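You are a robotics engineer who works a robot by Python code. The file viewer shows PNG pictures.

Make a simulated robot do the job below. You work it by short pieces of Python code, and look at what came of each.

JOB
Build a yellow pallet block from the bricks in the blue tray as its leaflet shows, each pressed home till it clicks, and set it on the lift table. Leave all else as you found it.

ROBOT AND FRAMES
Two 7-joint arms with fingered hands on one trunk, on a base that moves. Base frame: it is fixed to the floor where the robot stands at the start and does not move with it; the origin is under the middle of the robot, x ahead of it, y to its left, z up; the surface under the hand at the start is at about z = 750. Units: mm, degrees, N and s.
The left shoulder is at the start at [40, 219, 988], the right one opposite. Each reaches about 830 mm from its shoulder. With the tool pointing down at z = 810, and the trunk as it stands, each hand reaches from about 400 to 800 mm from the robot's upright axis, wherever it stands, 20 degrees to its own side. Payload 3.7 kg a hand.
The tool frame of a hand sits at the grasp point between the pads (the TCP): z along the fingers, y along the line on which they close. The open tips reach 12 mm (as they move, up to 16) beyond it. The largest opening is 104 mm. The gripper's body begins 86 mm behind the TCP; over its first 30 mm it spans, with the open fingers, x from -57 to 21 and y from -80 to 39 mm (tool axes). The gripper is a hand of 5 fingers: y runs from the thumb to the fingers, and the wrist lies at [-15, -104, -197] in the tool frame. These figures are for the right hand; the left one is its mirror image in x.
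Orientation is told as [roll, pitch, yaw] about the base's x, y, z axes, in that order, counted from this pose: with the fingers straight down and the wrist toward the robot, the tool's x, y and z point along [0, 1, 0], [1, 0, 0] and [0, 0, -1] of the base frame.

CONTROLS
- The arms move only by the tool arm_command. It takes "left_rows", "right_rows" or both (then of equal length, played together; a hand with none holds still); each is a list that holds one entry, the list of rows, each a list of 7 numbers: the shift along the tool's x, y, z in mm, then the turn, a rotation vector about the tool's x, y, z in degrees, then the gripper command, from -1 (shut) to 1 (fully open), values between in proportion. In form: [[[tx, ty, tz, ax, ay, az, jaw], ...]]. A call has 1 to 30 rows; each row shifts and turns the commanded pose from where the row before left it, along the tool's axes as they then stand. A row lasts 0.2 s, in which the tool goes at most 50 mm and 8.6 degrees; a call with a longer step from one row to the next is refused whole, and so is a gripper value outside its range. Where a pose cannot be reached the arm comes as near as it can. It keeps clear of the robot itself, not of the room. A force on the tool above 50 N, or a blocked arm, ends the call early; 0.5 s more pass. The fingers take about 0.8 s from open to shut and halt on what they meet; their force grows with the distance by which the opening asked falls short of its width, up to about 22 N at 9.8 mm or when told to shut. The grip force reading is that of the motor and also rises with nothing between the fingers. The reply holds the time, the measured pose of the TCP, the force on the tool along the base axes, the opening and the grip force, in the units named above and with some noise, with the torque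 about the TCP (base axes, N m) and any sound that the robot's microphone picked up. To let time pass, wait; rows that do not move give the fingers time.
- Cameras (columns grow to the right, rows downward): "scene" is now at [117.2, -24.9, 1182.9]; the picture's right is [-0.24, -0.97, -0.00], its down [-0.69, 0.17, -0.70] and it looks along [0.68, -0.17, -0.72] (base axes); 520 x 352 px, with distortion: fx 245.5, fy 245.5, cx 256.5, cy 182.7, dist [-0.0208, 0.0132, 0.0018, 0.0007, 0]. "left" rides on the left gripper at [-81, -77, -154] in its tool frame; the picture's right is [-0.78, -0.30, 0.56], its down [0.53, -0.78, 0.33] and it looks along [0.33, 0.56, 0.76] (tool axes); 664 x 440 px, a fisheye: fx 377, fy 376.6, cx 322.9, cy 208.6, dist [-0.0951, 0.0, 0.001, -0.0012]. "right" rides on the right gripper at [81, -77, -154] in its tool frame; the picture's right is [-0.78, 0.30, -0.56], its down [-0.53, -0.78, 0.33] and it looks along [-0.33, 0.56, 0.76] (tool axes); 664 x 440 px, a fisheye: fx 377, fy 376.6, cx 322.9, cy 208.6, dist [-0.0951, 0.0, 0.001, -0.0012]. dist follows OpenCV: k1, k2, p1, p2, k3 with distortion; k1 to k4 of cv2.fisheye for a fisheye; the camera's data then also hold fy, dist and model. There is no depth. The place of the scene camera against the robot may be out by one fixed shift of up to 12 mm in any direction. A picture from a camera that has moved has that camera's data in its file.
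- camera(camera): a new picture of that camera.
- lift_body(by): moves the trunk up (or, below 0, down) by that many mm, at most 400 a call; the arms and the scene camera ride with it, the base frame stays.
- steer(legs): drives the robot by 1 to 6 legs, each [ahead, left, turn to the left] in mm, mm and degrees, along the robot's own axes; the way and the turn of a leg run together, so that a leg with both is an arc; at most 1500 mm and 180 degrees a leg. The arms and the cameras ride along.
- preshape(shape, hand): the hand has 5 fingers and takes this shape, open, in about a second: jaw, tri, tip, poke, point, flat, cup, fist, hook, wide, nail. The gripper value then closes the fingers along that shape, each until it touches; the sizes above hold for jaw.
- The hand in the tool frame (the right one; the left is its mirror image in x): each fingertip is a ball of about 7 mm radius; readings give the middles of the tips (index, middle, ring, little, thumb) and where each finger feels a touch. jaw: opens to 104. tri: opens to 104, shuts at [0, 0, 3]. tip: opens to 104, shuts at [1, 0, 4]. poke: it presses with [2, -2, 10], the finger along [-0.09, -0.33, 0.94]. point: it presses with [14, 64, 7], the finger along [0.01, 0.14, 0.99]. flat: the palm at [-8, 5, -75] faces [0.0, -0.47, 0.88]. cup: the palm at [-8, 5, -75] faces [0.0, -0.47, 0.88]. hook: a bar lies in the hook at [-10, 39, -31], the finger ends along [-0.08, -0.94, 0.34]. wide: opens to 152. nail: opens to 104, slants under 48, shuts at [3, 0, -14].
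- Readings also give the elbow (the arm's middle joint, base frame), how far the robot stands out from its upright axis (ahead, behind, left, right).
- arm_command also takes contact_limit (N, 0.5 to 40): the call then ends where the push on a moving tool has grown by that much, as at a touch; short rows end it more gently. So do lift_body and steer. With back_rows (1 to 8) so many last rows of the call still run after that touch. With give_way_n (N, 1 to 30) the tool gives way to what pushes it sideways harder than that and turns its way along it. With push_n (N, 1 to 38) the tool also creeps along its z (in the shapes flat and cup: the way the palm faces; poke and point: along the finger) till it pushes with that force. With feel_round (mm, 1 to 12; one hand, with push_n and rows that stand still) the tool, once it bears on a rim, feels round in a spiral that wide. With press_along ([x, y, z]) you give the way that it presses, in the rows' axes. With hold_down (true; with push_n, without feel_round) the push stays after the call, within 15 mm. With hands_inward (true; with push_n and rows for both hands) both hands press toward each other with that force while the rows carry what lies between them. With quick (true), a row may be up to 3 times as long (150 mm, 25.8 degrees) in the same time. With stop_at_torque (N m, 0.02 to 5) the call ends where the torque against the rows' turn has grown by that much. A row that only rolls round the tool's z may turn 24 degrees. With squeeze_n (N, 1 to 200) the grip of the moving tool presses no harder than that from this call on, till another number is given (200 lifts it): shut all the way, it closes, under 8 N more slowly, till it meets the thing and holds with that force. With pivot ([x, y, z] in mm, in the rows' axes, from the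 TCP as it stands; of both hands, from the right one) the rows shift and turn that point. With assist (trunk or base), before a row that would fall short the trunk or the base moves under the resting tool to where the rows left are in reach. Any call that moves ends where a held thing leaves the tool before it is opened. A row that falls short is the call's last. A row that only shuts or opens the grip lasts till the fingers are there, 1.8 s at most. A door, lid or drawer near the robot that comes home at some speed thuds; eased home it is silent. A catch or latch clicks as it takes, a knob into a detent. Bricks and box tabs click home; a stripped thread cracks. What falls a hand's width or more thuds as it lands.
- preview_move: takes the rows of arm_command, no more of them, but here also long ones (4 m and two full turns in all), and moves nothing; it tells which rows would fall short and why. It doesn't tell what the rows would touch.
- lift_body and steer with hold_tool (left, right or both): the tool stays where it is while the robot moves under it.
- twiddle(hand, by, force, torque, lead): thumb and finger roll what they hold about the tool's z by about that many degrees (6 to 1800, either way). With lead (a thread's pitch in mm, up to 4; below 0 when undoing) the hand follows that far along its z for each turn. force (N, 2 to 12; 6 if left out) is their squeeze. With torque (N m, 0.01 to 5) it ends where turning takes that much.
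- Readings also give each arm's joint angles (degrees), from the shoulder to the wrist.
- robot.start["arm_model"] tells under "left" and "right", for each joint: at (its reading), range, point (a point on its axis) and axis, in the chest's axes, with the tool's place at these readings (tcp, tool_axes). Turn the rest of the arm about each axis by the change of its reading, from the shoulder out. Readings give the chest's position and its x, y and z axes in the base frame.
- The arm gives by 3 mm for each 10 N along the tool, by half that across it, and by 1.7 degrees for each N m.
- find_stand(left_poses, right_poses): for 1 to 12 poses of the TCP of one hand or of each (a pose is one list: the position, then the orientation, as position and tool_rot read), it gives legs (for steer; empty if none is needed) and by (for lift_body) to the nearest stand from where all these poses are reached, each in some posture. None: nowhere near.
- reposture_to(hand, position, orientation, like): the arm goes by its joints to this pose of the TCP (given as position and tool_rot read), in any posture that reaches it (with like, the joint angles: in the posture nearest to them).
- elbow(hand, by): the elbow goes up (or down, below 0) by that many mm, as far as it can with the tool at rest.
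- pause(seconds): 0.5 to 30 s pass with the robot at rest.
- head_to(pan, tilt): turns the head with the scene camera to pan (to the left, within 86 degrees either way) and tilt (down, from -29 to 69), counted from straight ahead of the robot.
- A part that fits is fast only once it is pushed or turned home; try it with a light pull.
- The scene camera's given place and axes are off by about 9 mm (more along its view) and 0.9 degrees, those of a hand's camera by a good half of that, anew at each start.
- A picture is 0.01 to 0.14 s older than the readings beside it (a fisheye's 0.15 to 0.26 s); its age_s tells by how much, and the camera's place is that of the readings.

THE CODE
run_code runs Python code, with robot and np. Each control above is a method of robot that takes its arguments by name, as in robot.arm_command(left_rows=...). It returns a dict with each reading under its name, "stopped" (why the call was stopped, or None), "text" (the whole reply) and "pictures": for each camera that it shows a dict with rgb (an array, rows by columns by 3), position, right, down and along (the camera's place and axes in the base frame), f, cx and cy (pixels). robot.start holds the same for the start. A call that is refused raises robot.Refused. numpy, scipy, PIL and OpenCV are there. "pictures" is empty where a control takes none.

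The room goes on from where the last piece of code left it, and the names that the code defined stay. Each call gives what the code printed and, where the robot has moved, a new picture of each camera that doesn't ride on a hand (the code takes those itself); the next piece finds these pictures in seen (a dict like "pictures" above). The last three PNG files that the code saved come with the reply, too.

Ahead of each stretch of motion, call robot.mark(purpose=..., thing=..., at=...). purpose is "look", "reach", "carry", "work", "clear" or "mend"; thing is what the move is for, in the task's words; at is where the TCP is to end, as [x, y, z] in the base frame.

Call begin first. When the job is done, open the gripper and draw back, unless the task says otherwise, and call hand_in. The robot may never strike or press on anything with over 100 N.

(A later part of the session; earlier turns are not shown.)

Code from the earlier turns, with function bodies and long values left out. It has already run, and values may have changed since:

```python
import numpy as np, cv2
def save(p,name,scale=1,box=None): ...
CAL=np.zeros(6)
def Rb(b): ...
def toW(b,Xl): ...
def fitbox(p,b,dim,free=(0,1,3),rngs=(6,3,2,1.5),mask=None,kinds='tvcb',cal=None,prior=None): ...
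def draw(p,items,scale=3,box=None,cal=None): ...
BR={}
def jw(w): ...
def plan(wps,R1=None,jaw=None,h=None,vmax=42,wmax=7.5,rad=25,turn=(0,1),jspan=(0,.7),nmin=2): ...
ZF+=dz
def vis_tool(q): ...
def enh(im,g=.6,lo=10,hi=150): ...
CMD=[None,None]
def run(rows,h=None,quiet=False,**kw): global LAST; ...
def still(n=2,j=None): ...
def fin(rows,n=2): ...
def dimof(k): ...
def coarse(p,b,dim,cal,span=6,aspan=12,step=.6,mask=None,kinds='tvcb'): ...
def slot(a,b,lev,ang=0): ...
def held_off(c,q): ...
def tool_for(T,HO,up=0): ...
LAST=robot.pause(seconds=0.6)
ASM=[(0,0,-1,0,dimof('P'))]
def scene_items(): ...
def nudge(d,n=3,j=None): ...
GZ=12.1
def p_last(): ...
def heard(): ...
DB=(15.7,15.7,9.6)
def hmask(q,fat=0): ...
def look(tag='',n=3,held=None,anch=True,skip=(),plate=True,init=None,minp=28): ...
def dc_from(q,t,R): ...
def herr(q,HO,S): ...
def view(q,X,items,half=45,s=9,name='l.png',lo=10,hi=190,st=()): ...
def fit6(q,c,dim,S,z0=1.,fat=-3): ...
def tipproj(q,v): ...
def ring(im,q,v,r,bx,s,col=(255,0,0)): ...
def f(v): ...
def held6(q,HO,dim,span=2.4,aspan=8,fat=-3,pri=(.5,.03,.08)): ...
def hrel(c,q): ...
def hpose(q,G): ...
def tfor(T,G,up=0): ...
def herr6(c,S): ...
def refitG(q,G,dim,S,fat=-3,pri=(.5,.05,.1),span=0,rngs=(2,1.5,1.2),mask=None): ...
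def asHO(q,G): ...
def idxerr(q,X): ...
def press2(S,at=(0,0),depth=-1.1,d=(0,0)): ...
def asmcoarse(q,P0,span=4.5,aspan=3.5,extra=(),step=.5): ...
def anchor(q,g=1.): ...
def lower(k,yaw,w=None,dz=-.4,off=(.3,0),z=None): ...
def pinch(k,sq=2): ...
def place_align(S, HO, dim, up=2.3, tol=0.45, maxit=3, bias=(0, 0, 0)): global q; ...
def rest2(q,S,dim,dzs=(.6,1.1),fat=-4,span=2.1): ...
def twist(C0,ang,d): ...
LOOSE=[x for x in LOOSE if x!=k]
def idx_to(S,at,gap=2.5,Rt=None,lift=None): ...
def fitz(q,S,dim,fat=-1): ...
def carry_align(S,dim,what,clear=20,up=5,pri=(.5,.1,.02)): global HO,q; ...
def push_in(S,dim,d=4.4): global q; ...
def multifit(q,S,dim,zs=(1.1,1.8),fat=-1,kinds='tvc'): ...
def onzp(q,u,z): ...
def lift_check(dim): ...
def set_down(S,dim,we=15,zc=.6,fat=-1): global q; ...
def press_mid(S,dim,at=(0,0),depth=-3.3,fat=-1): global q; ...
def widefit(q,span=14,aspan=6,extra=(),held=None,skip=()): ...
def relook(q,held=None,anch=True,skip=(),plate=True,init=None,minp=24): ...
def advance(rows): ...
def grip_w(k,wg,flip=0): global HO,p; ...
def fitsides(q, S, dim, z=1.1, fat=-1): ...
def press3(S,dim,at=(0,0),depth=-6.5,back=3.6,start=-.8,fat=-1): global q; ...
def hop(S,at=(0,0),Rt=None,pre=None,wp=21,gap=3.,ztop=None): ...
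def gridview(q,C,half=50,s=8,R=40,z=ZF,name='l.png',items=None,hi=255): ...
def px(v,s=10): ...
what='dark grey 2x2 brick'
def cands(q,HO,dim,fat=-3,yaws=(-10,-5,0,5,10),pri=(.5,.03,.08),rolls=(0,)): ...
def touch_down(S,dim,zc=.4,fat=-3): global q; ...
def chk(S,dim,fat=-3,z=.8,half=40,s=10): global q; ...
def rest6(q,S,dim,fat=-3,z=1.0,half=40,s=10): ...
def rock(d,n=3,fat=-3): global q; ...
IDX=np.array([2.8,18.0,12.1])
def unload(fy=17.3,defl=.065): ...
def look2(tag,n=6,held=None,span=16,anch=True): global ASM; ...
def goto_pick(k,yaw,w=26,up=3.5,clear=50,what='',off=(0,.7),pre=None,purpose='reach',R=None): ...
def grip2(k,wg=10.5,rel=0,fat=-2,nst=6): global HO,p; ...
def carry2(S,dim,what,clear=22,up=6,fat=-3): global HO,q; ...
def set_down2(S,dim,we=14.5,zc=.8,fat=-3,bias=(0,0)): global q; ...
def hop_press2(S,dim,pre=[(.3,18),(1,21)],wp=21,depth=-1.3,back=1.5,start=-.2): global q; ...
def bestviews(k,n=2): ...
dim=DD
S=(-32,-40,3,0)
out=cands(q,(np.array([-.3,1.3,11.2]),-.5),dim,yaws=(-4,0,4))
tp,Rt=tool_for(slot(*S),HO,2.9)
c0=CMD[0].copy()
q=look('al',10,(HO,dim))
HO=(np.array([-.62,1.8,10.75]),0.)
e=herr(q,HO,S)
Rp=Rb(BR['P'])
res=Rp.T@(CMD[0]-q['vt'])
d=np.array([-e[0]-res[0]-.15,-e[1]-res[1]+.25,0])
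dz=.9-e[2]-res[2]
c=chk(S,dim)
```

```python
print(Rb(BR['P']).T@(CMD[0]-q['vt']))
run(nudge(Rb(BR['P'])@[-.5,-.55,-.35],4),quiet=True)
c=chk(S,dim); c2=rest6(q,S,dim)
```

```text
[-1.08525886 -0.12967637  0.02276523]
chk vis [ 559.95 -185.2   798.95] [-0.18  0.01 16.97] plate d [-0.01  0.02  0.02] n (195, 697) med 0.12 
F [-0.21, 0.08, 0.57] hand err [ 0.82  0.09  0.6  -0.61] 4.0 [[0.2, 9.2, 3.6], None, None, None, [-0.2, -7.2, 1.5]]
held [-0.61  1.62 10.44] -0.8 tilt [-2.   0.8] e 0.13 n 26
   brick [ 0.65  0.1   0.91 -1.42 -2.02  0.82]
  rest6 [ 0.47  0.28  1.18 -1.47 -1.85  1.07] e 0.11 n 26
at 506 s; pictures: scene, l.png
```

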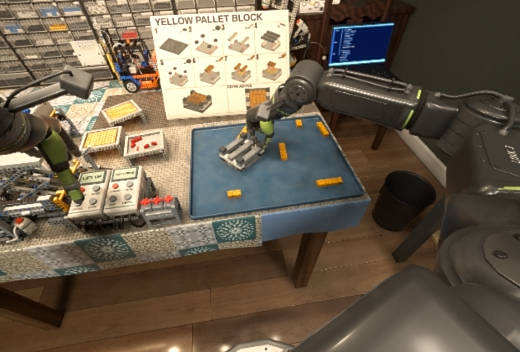

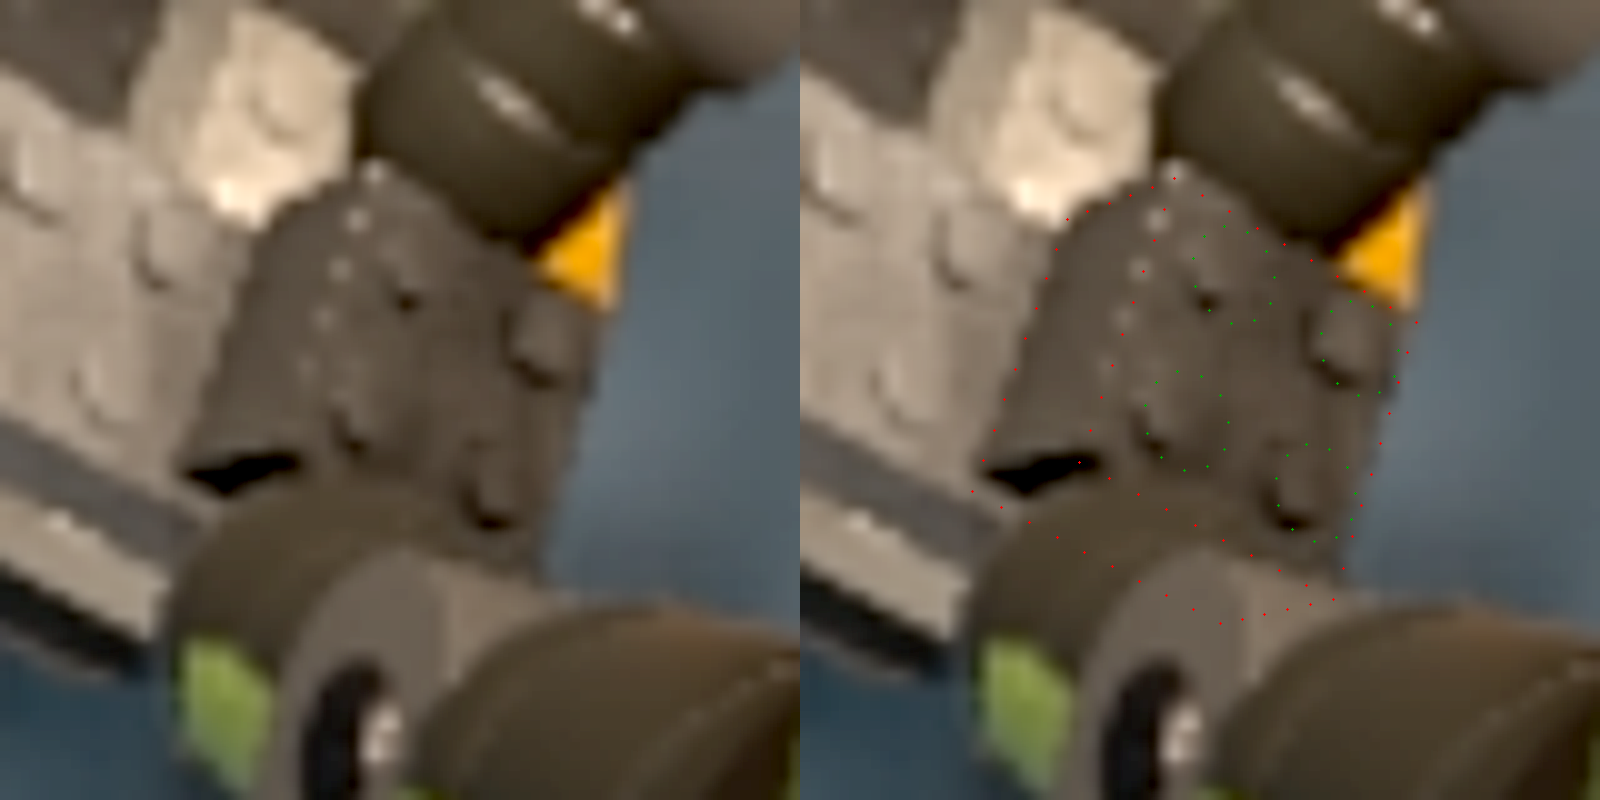

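```python
run(still(1,jw(21))+still(2,jw(26)),squeeze_n=200)
ft=np.array(LAST['right_fingertips']); print(ft[0],ft[4])
if ft[0,1]-ft[4,1]>34 and not LAST.get('right_touch'):
    ok=hop_press2(S,dim,pre=[(2,26)])
```

```text
t 507.4 p [558.4, -180.5, 797.2] [-0.1, 0.0, 17.2] F [0.0, 0.0, 0.2] T [0.02, 0.01, -0.02] w 29.0 g 0.1 idx [0.4, 19.7, 2.8] th [-0.1, -21.0, 3.5]   {'mean force': [0.17, -0.08, 0.26]}
[ 0.4 19.7  2.8] [ -0.1 -21.    3.5]
t 509.4 p [544.3, -188.6, 812.8] [-0.1, 0.0, 17.2] F [0.0, -1.0, 0.3] T [0.01, -0.01, 0.0] w 21.5 g 0.0 idx [-0.1, 18.6, 3.5] th [-0.4, -17.5, 2.8]   {'mean force': [-0.24, 0.09, -0.05]}
hop vis [ 545.23 -193.52  814.54] [-0.14  0.02 16.97] plate d [ 0.09 -0.02  0.  ] n (196, 751) med 0.13   vis-cmd [0.53 0.02 0.54] [-0.01  0.02 -0.02]
  rest6 [ 0.15 -0.21  1.35  0.08 -5.   -0.65] e 0.11 n 37
idx [ 0.42 -0.1   5.23]
t 511.9 p [544.4, -189.5, 807.6] [-0.2, -1.8, 17.1] F [0.2, -1.9, 18.9] T [0.11, -0.31, -0.02] w 19.3 g 0.0 idx [0.0, 16.0, 4.1] th [-0.4, -17.5, 2.8]  ['heard: click'] {'mean force': [0.66, -1.39, 18.08], 'touch': [[2.9, 18.2, 11.7], None, None, None, None]}
click True
pressed vis [ 546.11 -193.9   808.17] [-0.24 -1.6  16.86] plate d [-0.03  0.07  0.01] n (207, 758) med 0.12 
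  fitz z 0.16 tilt [-1.56 -1.75] e 0.17 39
  contact [ 1.68 -0.76 -0.22]
at 512 s; pictures: scene, l.png
```

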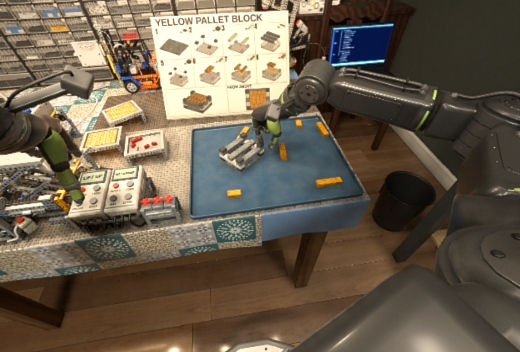

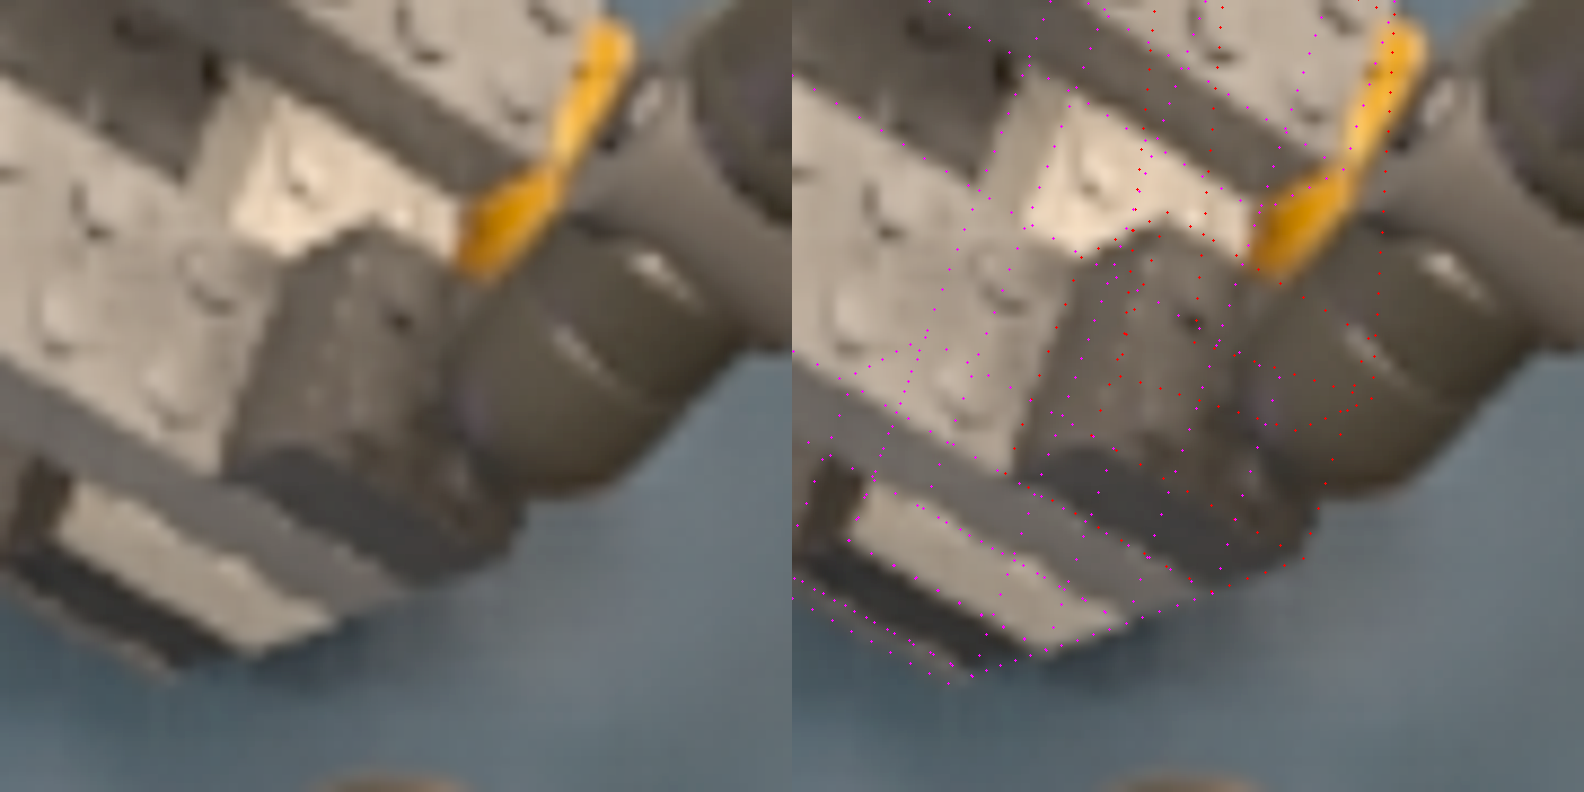

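```python
ASM.append((-32,-40,3,0,DB))
k='Yb'; dim=dimof(k); S=(0,-8,3,0); what='yellow 2x8 brick'; print(dim)
p=goto_pick(k,BR[k][3],w=75,up=7,what=what,off=(0,0),pre=unload(),clear=58)
t,R=vis_tool(p); print(R.T@(BR[k][:3]-t), (t-CMD[0]).round(2),p['ft'])
save(enh(draw(p,scene_items(),2.2,None,CAL+p['dc']),.7,10,255),'l.png')
```

```text
(63.8, 15.8, 9.6)
unload [ -0.8   1.8 -12.7]
 [-0.27, 0.26, 0.11]
[wide d [1.9 0.4 1.7] score 8.4] at Yb vis [ 535.04 -244.8   774.73] [  0.15   0.36 -27.65] P [ 582.2 -137.4  755.6   19. ] (128, 800) med 0.10   vis-cmd [-0.55  0.37  0.03] [0.3  0.25 0.13]
Yb at [ 535.07 -244.59  755.6   -27.85] moved [-0.05 -0.01 -0.07] score 12.7 err 0.13 n 112
[ 0.15022229  0.04631919 19.12722961] [-0.22  0.15  0.01] [[ -0.1  44.9   4. ]
 [ -9.2  -4.3 -47.4]
 [-25.3  -7.1 -55.1]
 [-35.5  -7.9 -62.3]
 [  0.4 -44.7   2.8]]
at 516 s; pictures: scene, l.png
```

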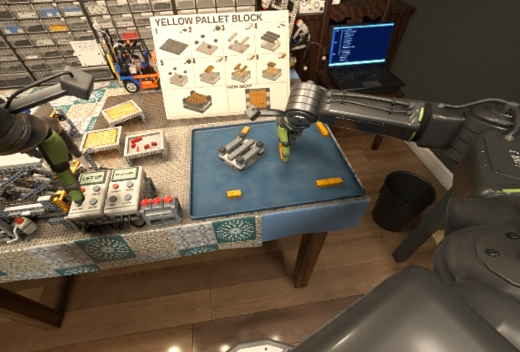

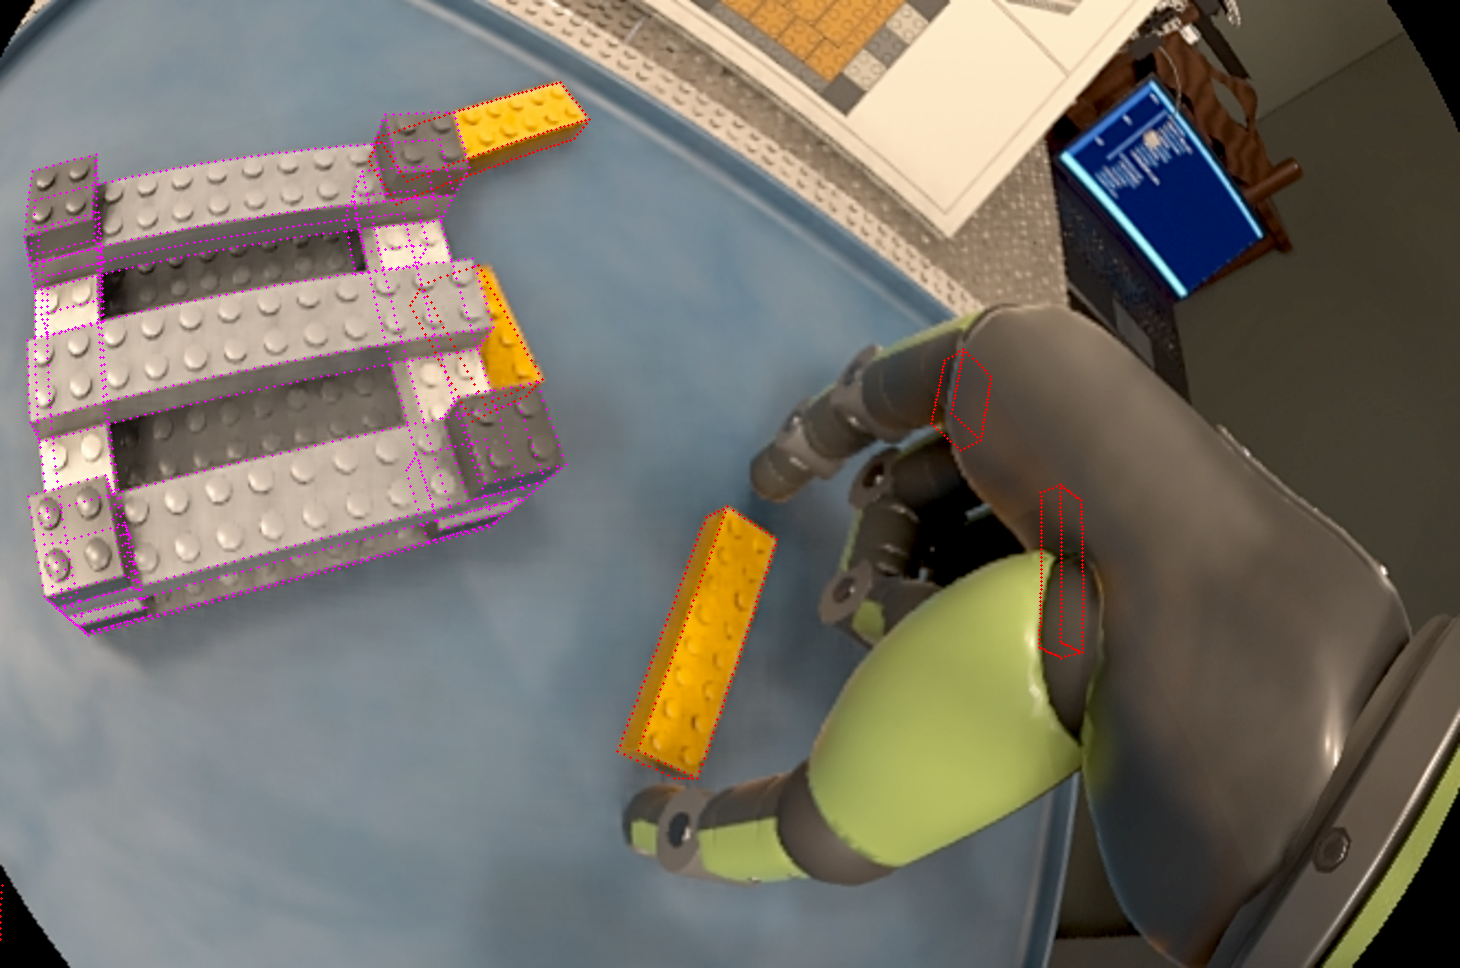

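```python
lower(k,BR[k][3],dz=-.4,off=(.4,-.6)); print(LAST['right_mean force'],LAST.get('right_touch'))
def grip3(k,wg,sq=8,rel=0,fat=-2,nst=6):
    global p,HO
    dim=dimof(k); run(still(nst,jw(wg)),squeeze_n=sq)
    if k in LOOSE: LOOSE.remove(k)
    b=BR[k].copy(); b[3]+=rel
    p=look('g',8,anch=False,plate=False)
    c_,s=coarse(p,b,dim,CAL+p['dc'],2.7,4,.3,hmask(p,fat))
    c,e,n=fitbox(p,c_,dim,cal=CAL+p['dc'],rngs=(2,1.5,1.2),mask=hmask(p,fat)); HO=held_off(c,p); print('grip',HO[0].round(2),round(HO[1],1),round(e,2),n)
    h=max(55,int(dim[0]*1.3)); view(p,c,[(c,dim)],h,396/h,hi=255,name='r.png'); return c
c=grip3(k,58)
```

```text
[0.07, -0.01, -0.09] None
t 519.8 p [534.3, -240.9, 765.4] [-0.2, -0.2, -27.8] F [-0.4, 0.8, 0.9] T [0.0, -0.02, 0.02] w 60.2 g 4.7 idx [-0.6, 37.0, 3.5] th [0.3, -38.1, 3.3]   {'mean force': [0.05, 0.06, 0.22], 'touch': [[-0.6, 31.7, 3.3], None, None, None, [-0.3, -31.7, 2.6]]}
g vis [ 535.08 -244.39  767.72] [ -0.42  -0.08 -28.19] plate d [-0. -0. -0.] n (55, 817) med 0.11 (plate kept)
grip [-0.63  0.12 12.12] -0.2 0.16 96
at 520 s; pictures: scene, r.png
```

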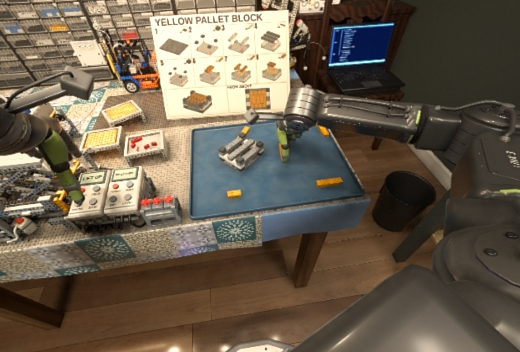

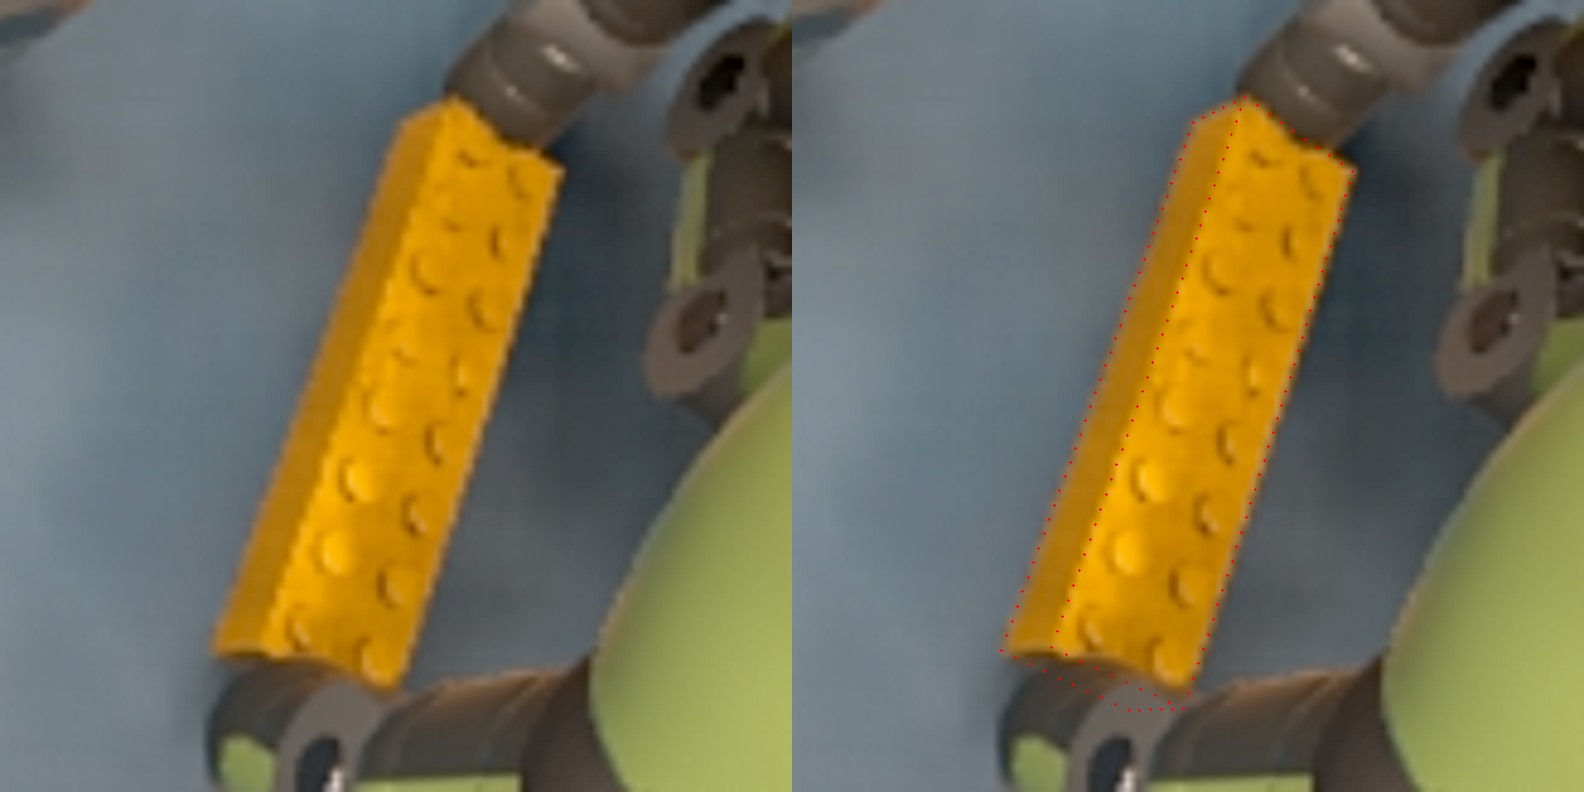

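```python
def carry3(S,dim,what,clear=24,up=6,up2=2.8,fat=-2,bias=(0,0,0),pri=(.5,.1,.1)):
    global q,HO
    T=slot(*S)+np.r_[Rb(BR['P'])@[bias[0],bias[1],0],0]; tp,Rt=tool_for(T,HO,up)
    robot.mark(purpose='carry',thing=what,at=[round(x) for x in tool_for(slot(*S),HO,0)[0]])
    c0=CMD[0].copy(); zt=max(tp[2]+clear-up,ZF+GZ+34)
    rows=fin(plan([[c0[0],c0[1],zt+3],[tp[0],tp[1],zt],tp],Rt,rad=10,turn=(.25,.75),vmax=32),4)
    t=robot.preview_move(right_rows=[rows])['text']
    if not t.startswith('every row is in reach'): print(t); raise RuntimeError('reach')
    run(rows); q=look('hover',8,(HO,dim))
    if LAST['stopped']: return None
    c,h=held6(q,HO,dim,span=2.1,aspan=3,fat=fat,pri=pri); print(herr6(c,S).round(2))
    if np.abs(h[0]-HO[0]).max()>2 or abs(h[1]-HO[1])>3 or abs(c[5])>3 or abs(c[4])>6:
        print('ODD'); view(q,c,[(c,dim)]+scene_items(),90,4.4,hi=255); return None
    HO=h
    if up2 is not None:
        e=place_align(S,HO,dim,up=up2,tol=.6,maxit=2,bias=bias)
        c,h=held6(q,HO,dim,span=.6,aspan=1,fat=fat,pri=pri); print(herr6(c,S).round(2)); HO=((HO[0]+h[0])/2,(HO[1]+h[1])/2)
    view(q,c,[(c,dim)]+scene_items(),90,4.4,hi=255); return c
robot.mark(purpose='carry',thing=what,at=[round(x) for x in tool_for(slot(*S),HO,0)[0]])
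if lift_check(dim):
    c=carry3(S,dim,what)
```

```text
lift g 5.8 w 60.2 [[0.7, 31.8, 4.2], None, None, None, [0.0, -31.7, 3.2]] None
t 524.8 p [583.6, -142.2, 803.8] [-0.1, 0.1, 19.3] F [-0.5, 0.7, -0.3] T [-0.02, 0.02, 0.0] w 59.7 g 4.2 idx [0.1, 35.8, 3.7] th [0.3, -38.1, 3.3]   {'mean force': [0.11, 0.04, -0.47], 'touch': [[-0.4, 32.1, 4.0], None, None, None, [0.2, -32.5, 2.3]]}
hover vis [ 584.29 -145.96  805.02] [-0.19  0.08 19.02] plate d [-0.18 -0.34  0.06] n (90, 611) med 0.11   vis-cmd [-0.21 -1.6  -0.7 ] [-0.2   0.02 -0.13]
held [-0.97  0.61 12.55] -0.4 tilt [-2.   1.5] e 0.17 n 92
[ 0.02 -1.55  4.88 -0.44 -2.01  1.51]
al vis [ 584.2  -144.83  803.48] [-0.17  0.08 19.01] plate d [-0.   -0.01 -0.02] n (91, 604) med 0.10   vis-cmd [ 0.43 -0.32  0.54] [-0.03  0.   -0.04]
   err [ 0.31 -0.44  3.34 -0.44] [0.2, 0.06, -0.38] 
held [-0.96  0.17 12.59] 0.4 tilt [-1.8 -0. ] e 0.13 n 94
[-0.12 -0.43  3.29  0.4  -1.77 -0.04]
at 526 s; pictures: scene, l.png
```

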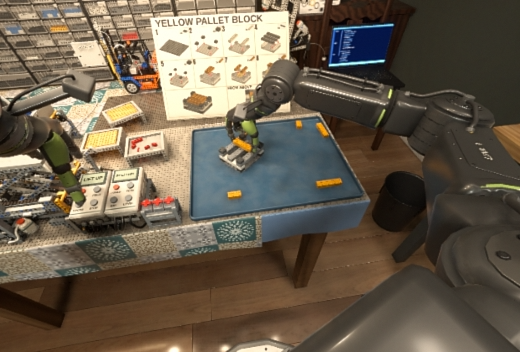

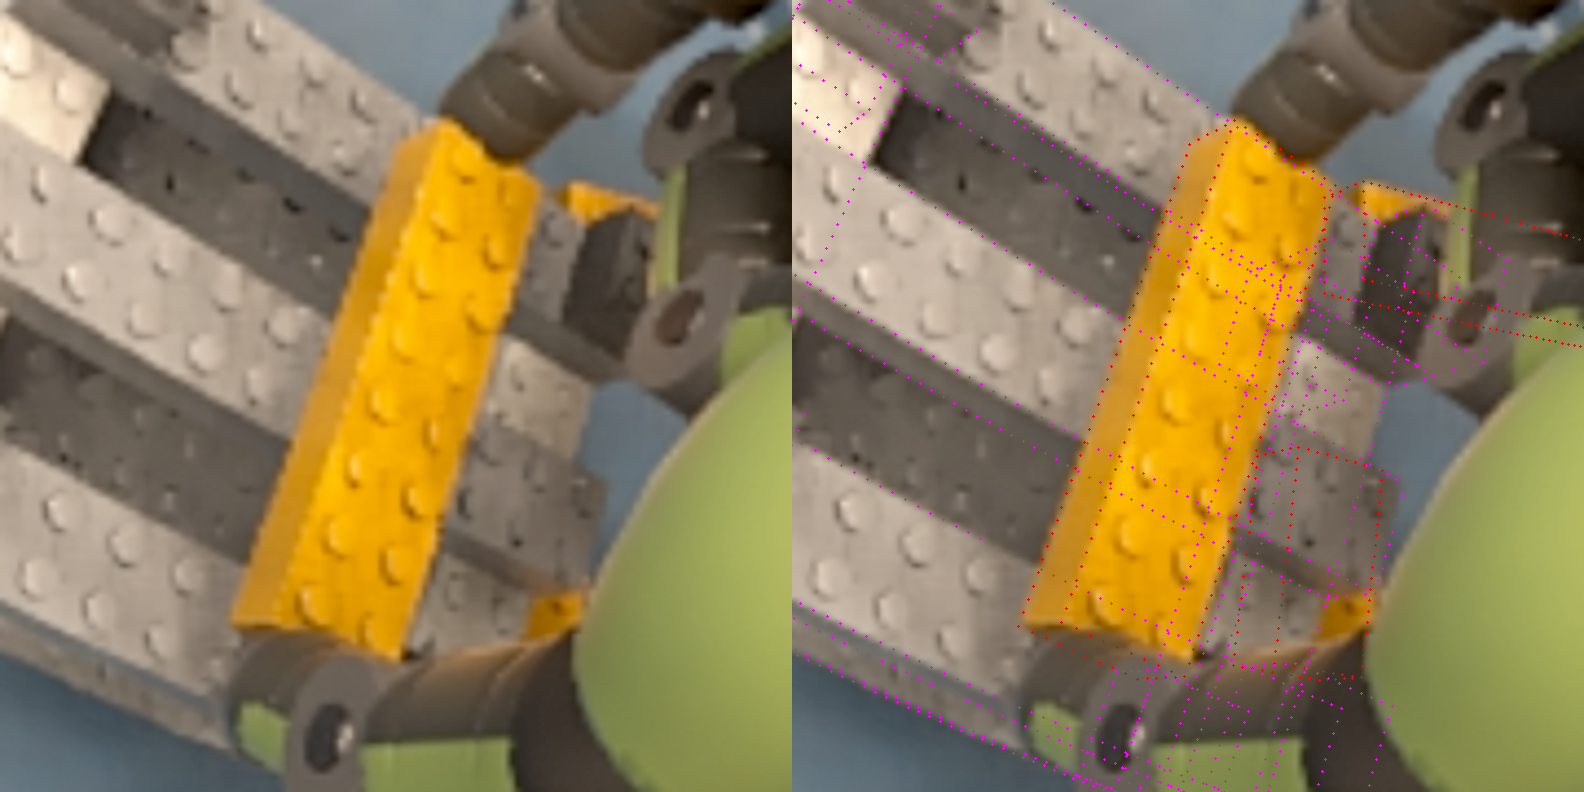

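```python
HO=(np.array([-.8,.15,12.35]),.1)
def chkL(S,dim,fat=-2,z=1.0,pri=(.5,.1,.1)):
    global q
    q=look('chk',10,(HO,dim),anch=False); print('F',LAST['right_mean force'],'hand err',herr(q,HO,S).round(2),'g',LAST['right_gripper_force'],LAST.get('right_touch'),'cmd-vis',(Rb(BR['P']).T@(CMD[0]-q['vt'])).round(2))
    c,h=held6(q,HO,dim,span=1.2,aspan=1.5,fat=fat,pri=pri); print('   brick',herr6(c,S).round(2))
    multifit(q,S,dim,zs=(z,),fat=fat,kinds='tvcb')
    T=slot(*S)+[0,0,z,0]; h_=int(max(45,dim[0]*1.25)); view(q,T,[(T,dim)],h_,400/h_,hi=255,st=[(T,dim)]); return c
def down(S,zc=.8,bias=(-.3,0),g=.9):
    e=herr(q,HO,S); Rp=Rb(BR['P']); res=Rp.T@(CMD[0]-q['vt'])
    d=np.array([-e[0]-res[0]+bias[0],-e[1]-res[1]+bias[1],0])*g; dz=zc-e[2]-res[2]
    run([nudge(Rp@d+[0,0,dz*.4],0)[0],nudge([0,0,dz*.35],0)[0],nudge([0,0,dz*.25],0)[0]]+still(3),quiet=True)
down(S); c=chkL(S,dim)
```

```text
chk vis [ 584.52 -144.24  800.63] [-0.16  0.08 19.03] plate d [ 0.1  -0.02  0.05] n (92, 591) med 0.11 
F [-0.32, 0.22, 0.78] hand err [0.25 0.23 0.68 0.07] g 3.7 [[-0.3, 32.5, 3.8], None, None, None, [0.5, -32.0, 2.0]] cmd-vis [-0.64 -0.19  0.12]
held [-1.03  0.27 12.42] 0.6 tilt [-1.9 -0.5] e 0.12 n 94
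   brick [ 0.38  0.    0.61  0.54 -1.95 -0.46]
  multi [0.08 0.45 1.   0.21] 0.25 93
at 527 s; pictures: scene, l.png
```

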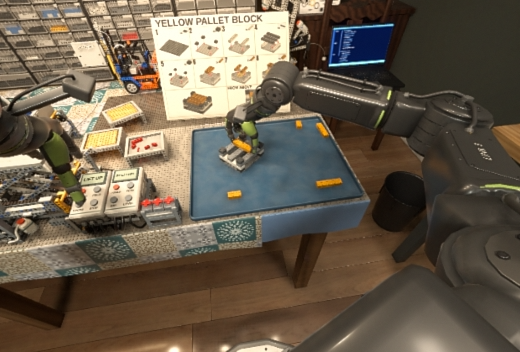

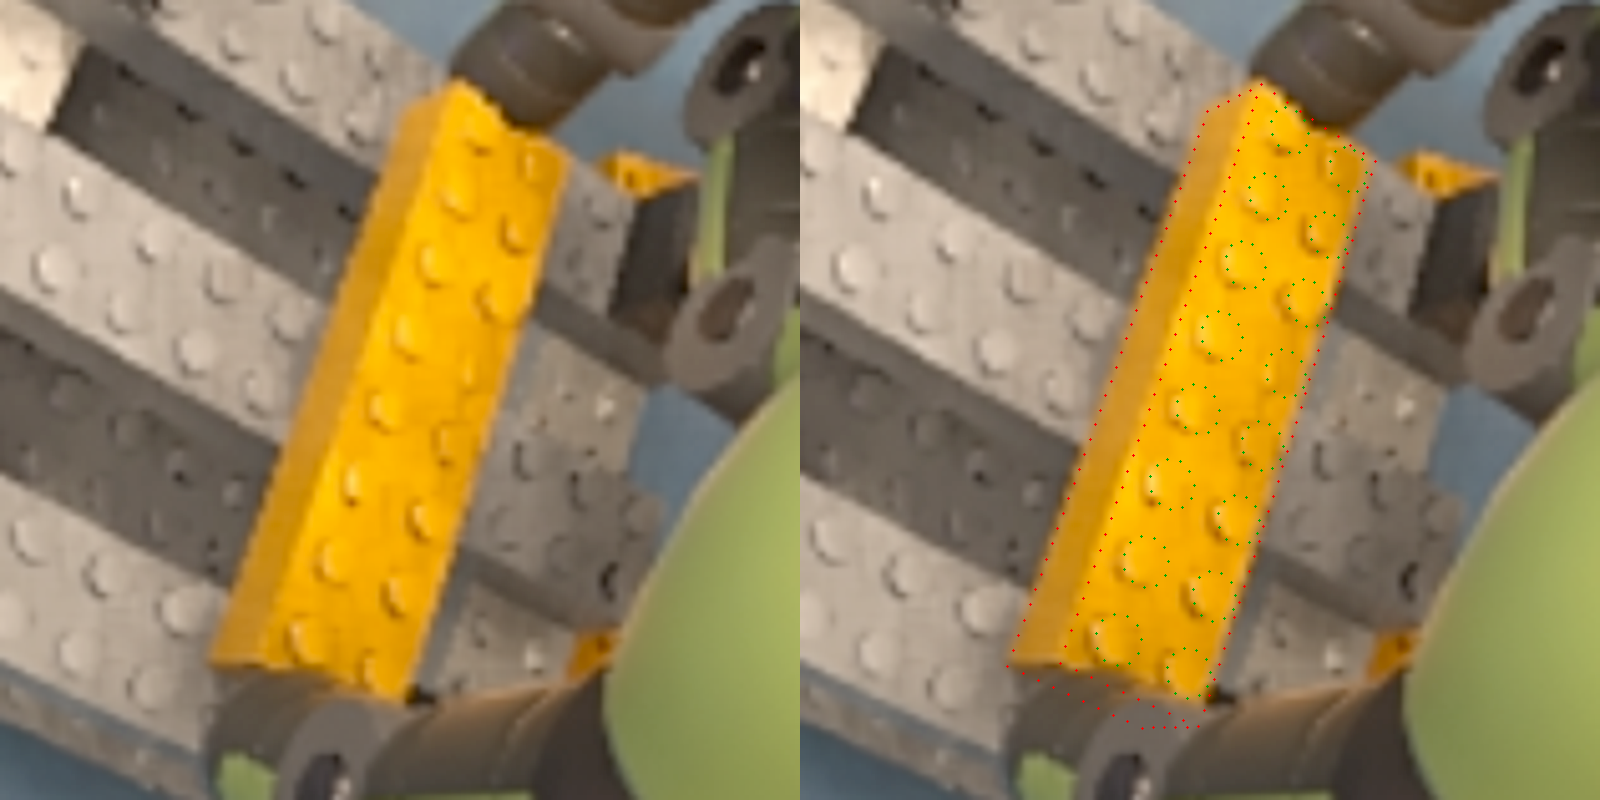

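```python
def release(w):
    run(still(1,jw(w-6))+still(2,jw(w)),squeeze_n=200,quiet=True)
    ft=np.array(LAST['right_fingertips']); print('released',ft[0],ft[4],LAST.get('right_touch'))
    return not LAST.get('right_touch')
def hopL(S,dim,wp=26,z=1.0,at=(0,0)):
    global q
    robot.mark(purpose='work',thing=what,at=[round(x) for x in toW(slot(*S),np.array([at[0],at[1],9.6]))-CMD[1]@IDX])
    T=slot(*S); Rt=CMD[1]; X=toW(T,np.array([at[0],at[1],9.6+1.7+3.2])); tp=X-Rt@IDX; c0=CMD[0].copy(); zt=tp[2]+3.5
    rows=plan([[c0[0],c0[1],zt],[tp[0],tp[1],zt],tp],Rt,jaw=jw(wp),vmax=9,rad=3.5,jspan=(.45,.85))
    run(fin(rows,4)); q=look('hop',12)
    c=multifit(q,S,dim,zs=(z,),fat=-2,kinds='tvcb')[0]; e=herr6(c,S)
    ie=idxerr(q,toW(T,np.array([at[0],at[1],9.6]))); print('idx',ie.round(2),q['ft'][0])
    T=T+[0,0,z,0]; h_=int(max(45,dim[0]*1.25)); view(q,T,[(T,dim)],h_,400/h_,hi=255,st=[(T,dim)]); return e
IDX=np.array([2.8,20.6,12.0])
if release(72): e=hopL(S,dim)
```

```text
released [ 0.2 43.2  3.1] [ -1.4 -44.2   2.2] None
t 531.1 p [563.6, -150.1, 811.7] [-0.1, 0.1, 19.3] F [-0.7, -0.3, -0.1] T [-0.03, 0.0, 0.03] w 24.5 g 0.0 idx [0.1, 17.9, 3.4] th [-0.3, -20.3, 3.3]   {'mean force': [-0.01, -0.06, 0.0]}
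hop vis [ 566.48 -154.43  813.05] [-0.14  0.16 19.  ] plate d [ 0.   -0.03 -0.07] n (100, 606) med 0.12   vis-cmd [ 0.29  0.17 -1.09] [-0.    0.09 -0.01]
  multi [0.64 0.4  1.   0.33] 0.22 97
idx [0.31 0.07 3.78] [ 0.1 17.9  3.4]
at 531 s; pictures: scene, l.png
```

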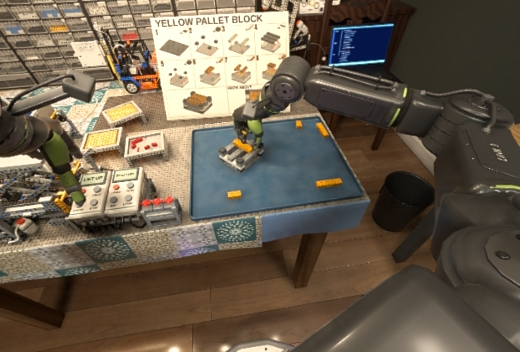

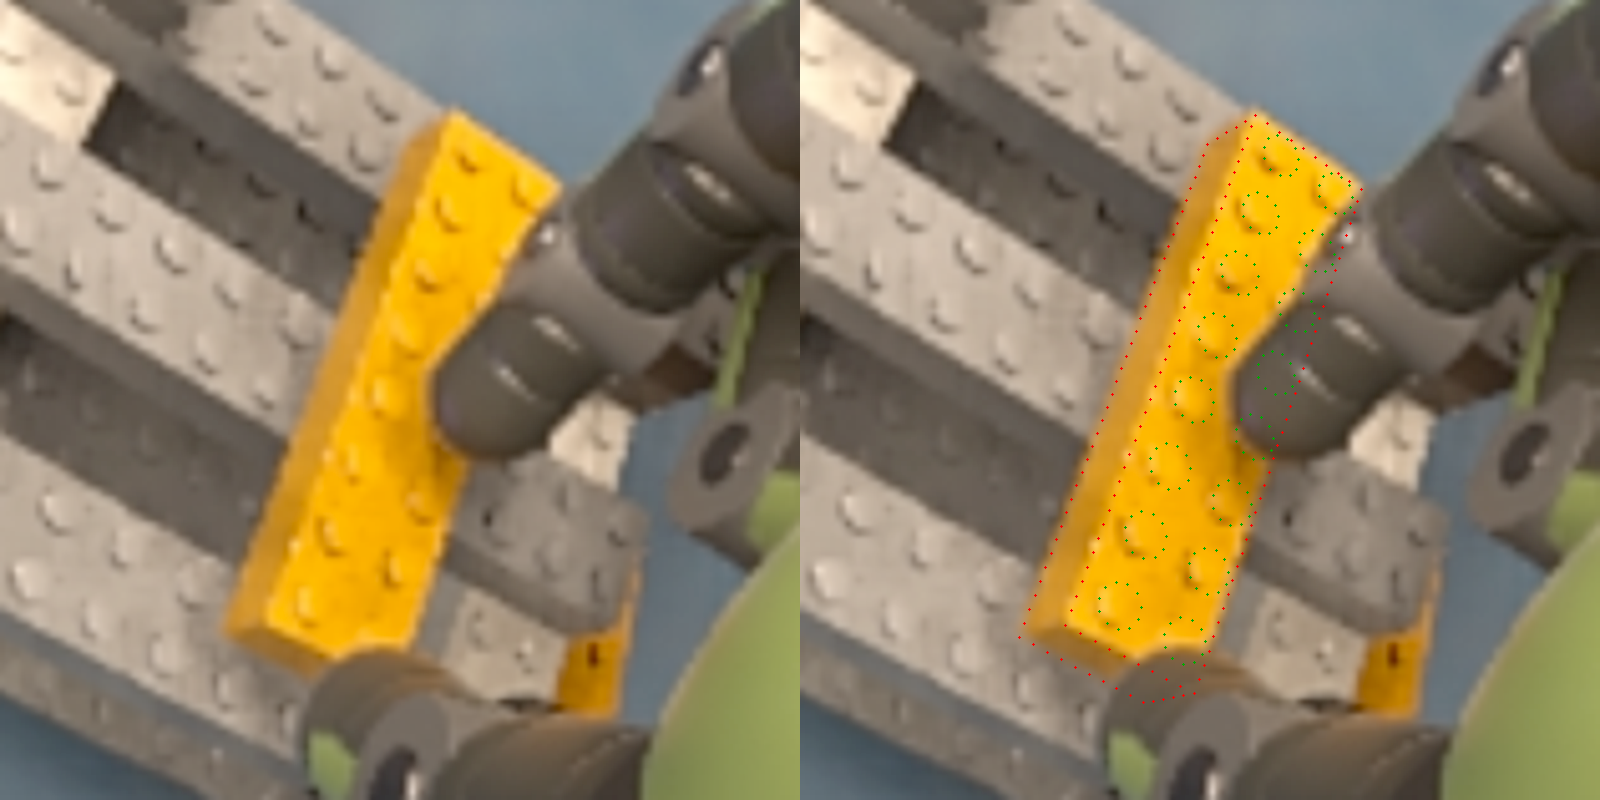

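```python
def restL(q,S,dim,z=1.0,fat=-2,grow=0.):
    T=slot(*S); mk=hmask(q,fat); best=None; d_=(dim[0]+grow,dim[1]+grow,dim[2])
    for da in (-.8,0,.8):
        for db in (-.8,0,.8):
            b0=np.r_[T+np.r_[Rb(BR['P'])@[da,db,z],0],0,0]
            c,e,n=fitbox(q,b0,d_,free=(0,1,2,3,4,5),cal=CAL+q['dc'],rngs=(1.8,1.3,1.1),mask=mk,kinds='tvcb',prior=np.array([0,0,.3,0,.1,.1])); sc=n/(e+.12)
            if best is None or sc>best[0]: best=(sc,c,e,n)
    print('  restL',herr6(best[1],S).round(2),'e %.2f n %d'%best[2:]); return best[1]
for g in (0,.2,.4): restL(q,S,dim,grow=g)
T=slot(*S)+[0,0,1,0]
ims=[]
for a in (-26,26):
    X=toW(T,np.array([a,0,0.])); view(q,X,[(T,dim)],28,14,hi=255,st=[(T,dim)],name='e%d.png'%(a>0))
```

```text
restL [ 0.57  0.19  1.06  0.45 -1.55 -0.44] e 0.12 n 97
  restL [ 1.28 -0.39 -0.17  0.68 -1.2  -1.02] e 0.12 n 96
  restL [ 2.   -1.   -1.41  0.87 -1.02 -1.5 ] e 0.13 n 95
at 531 s; pictures: e0.png, e1.png
```

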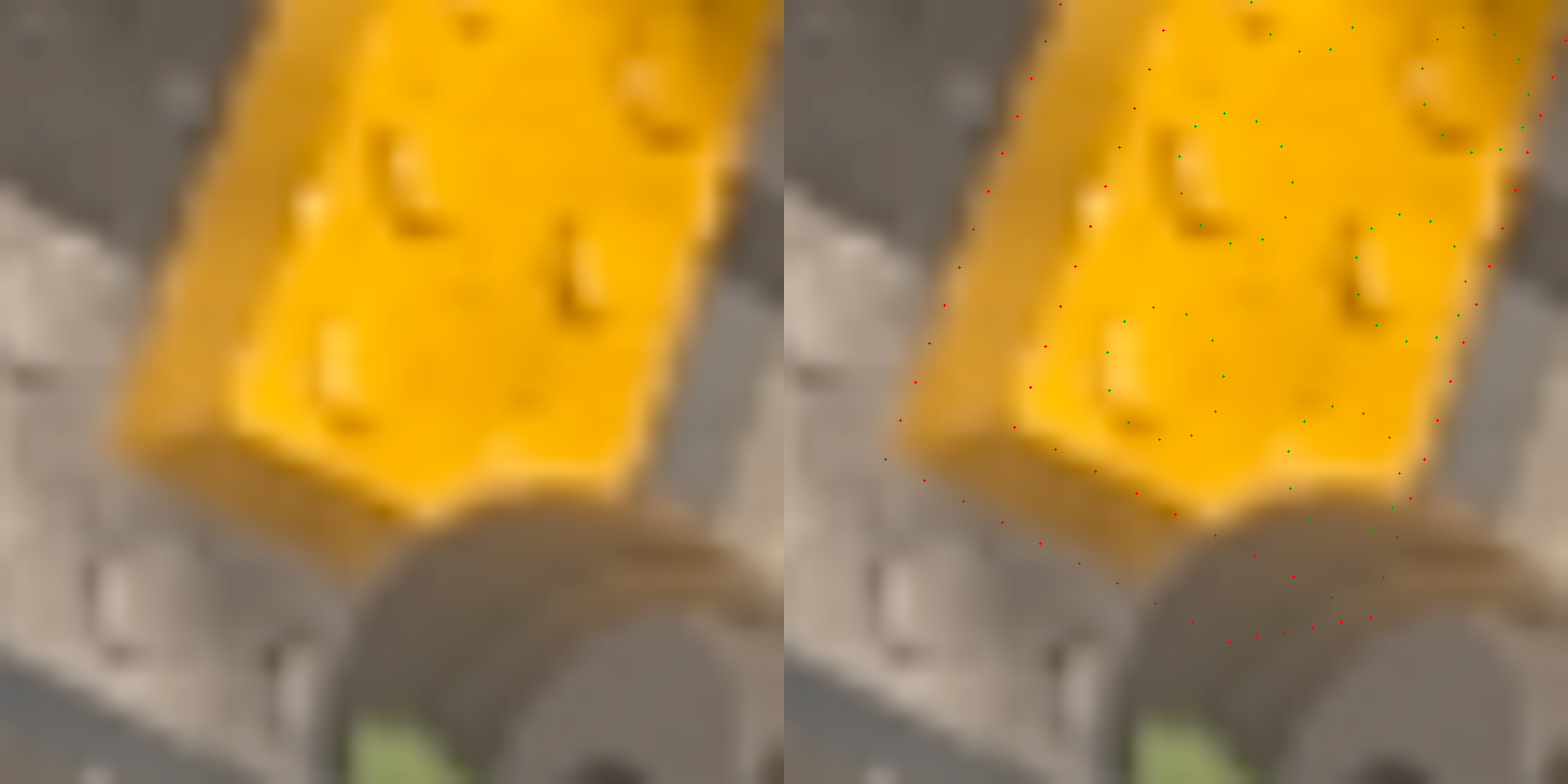

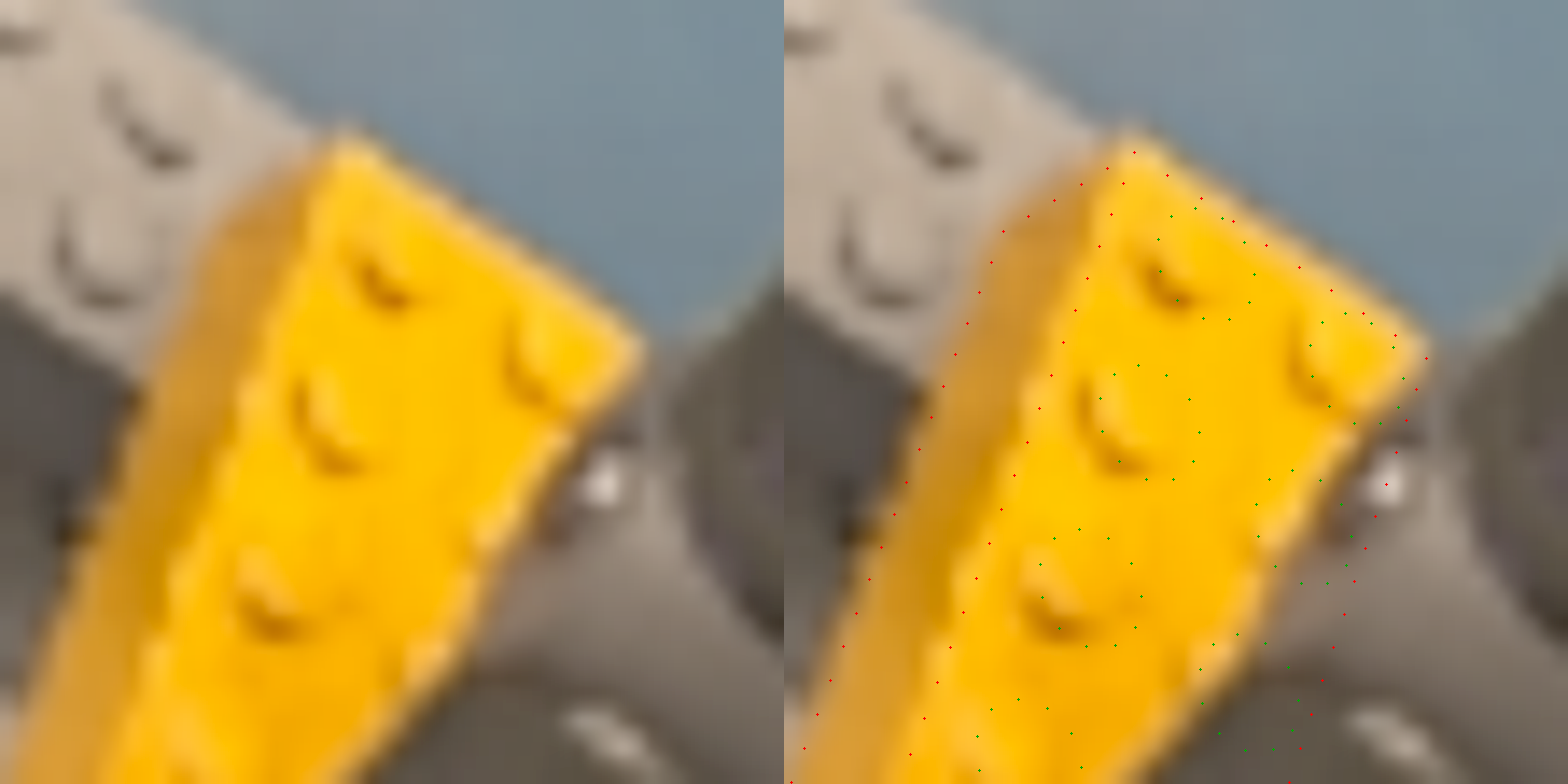

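```python
IDX=np.array([2.8,19.3,12.0])
def pressL(S,dim,at=(0,0),depth=-6.5,back=2.2,start=-.6):
    ok=press3(S,dim,at=at,depth=depth,back=back,start=start,fat=-2)
    X=toW(slot(*S),np.array([0,0,9.6])); t,R=vis_tool(q); tc=LAST.get('right_touch')
    if tc and tc[0]: print('  contact',(Rb(BR['P']).T@(t+R@np.array(tc[0])-X)).round(2))
    return ok
ok=pressL(S,dim)
```

```text
t 533.5 p [566.9, -148.1, 809.3] [-0.3, -2.3, 19.1] F [-2.6, -1.9, 27.0] T [0.22, -0.46, -0.06] w 21.0 g 0.1 idx [-0.2, 17.2, 3.3] th [0.2, -20.9, 2.8]   {'mean force': [-0.85, -1.98, 26.3], 'touch': [[3.0, 18.6, 12.2], None, None, None, None]}
click False
pressed vis [ 568.57 -153.05  809.24] [-0.27 -2.25 18.92] plate d [-0.05  0.05  0.03] n (102, 614) med 0.11 
  fitz z 0.64 tilt [-0.77  1.02] e 0.13 81
  contact [1.28 0.8  0.56]
at 533 s; pictures: scene, l.png
```

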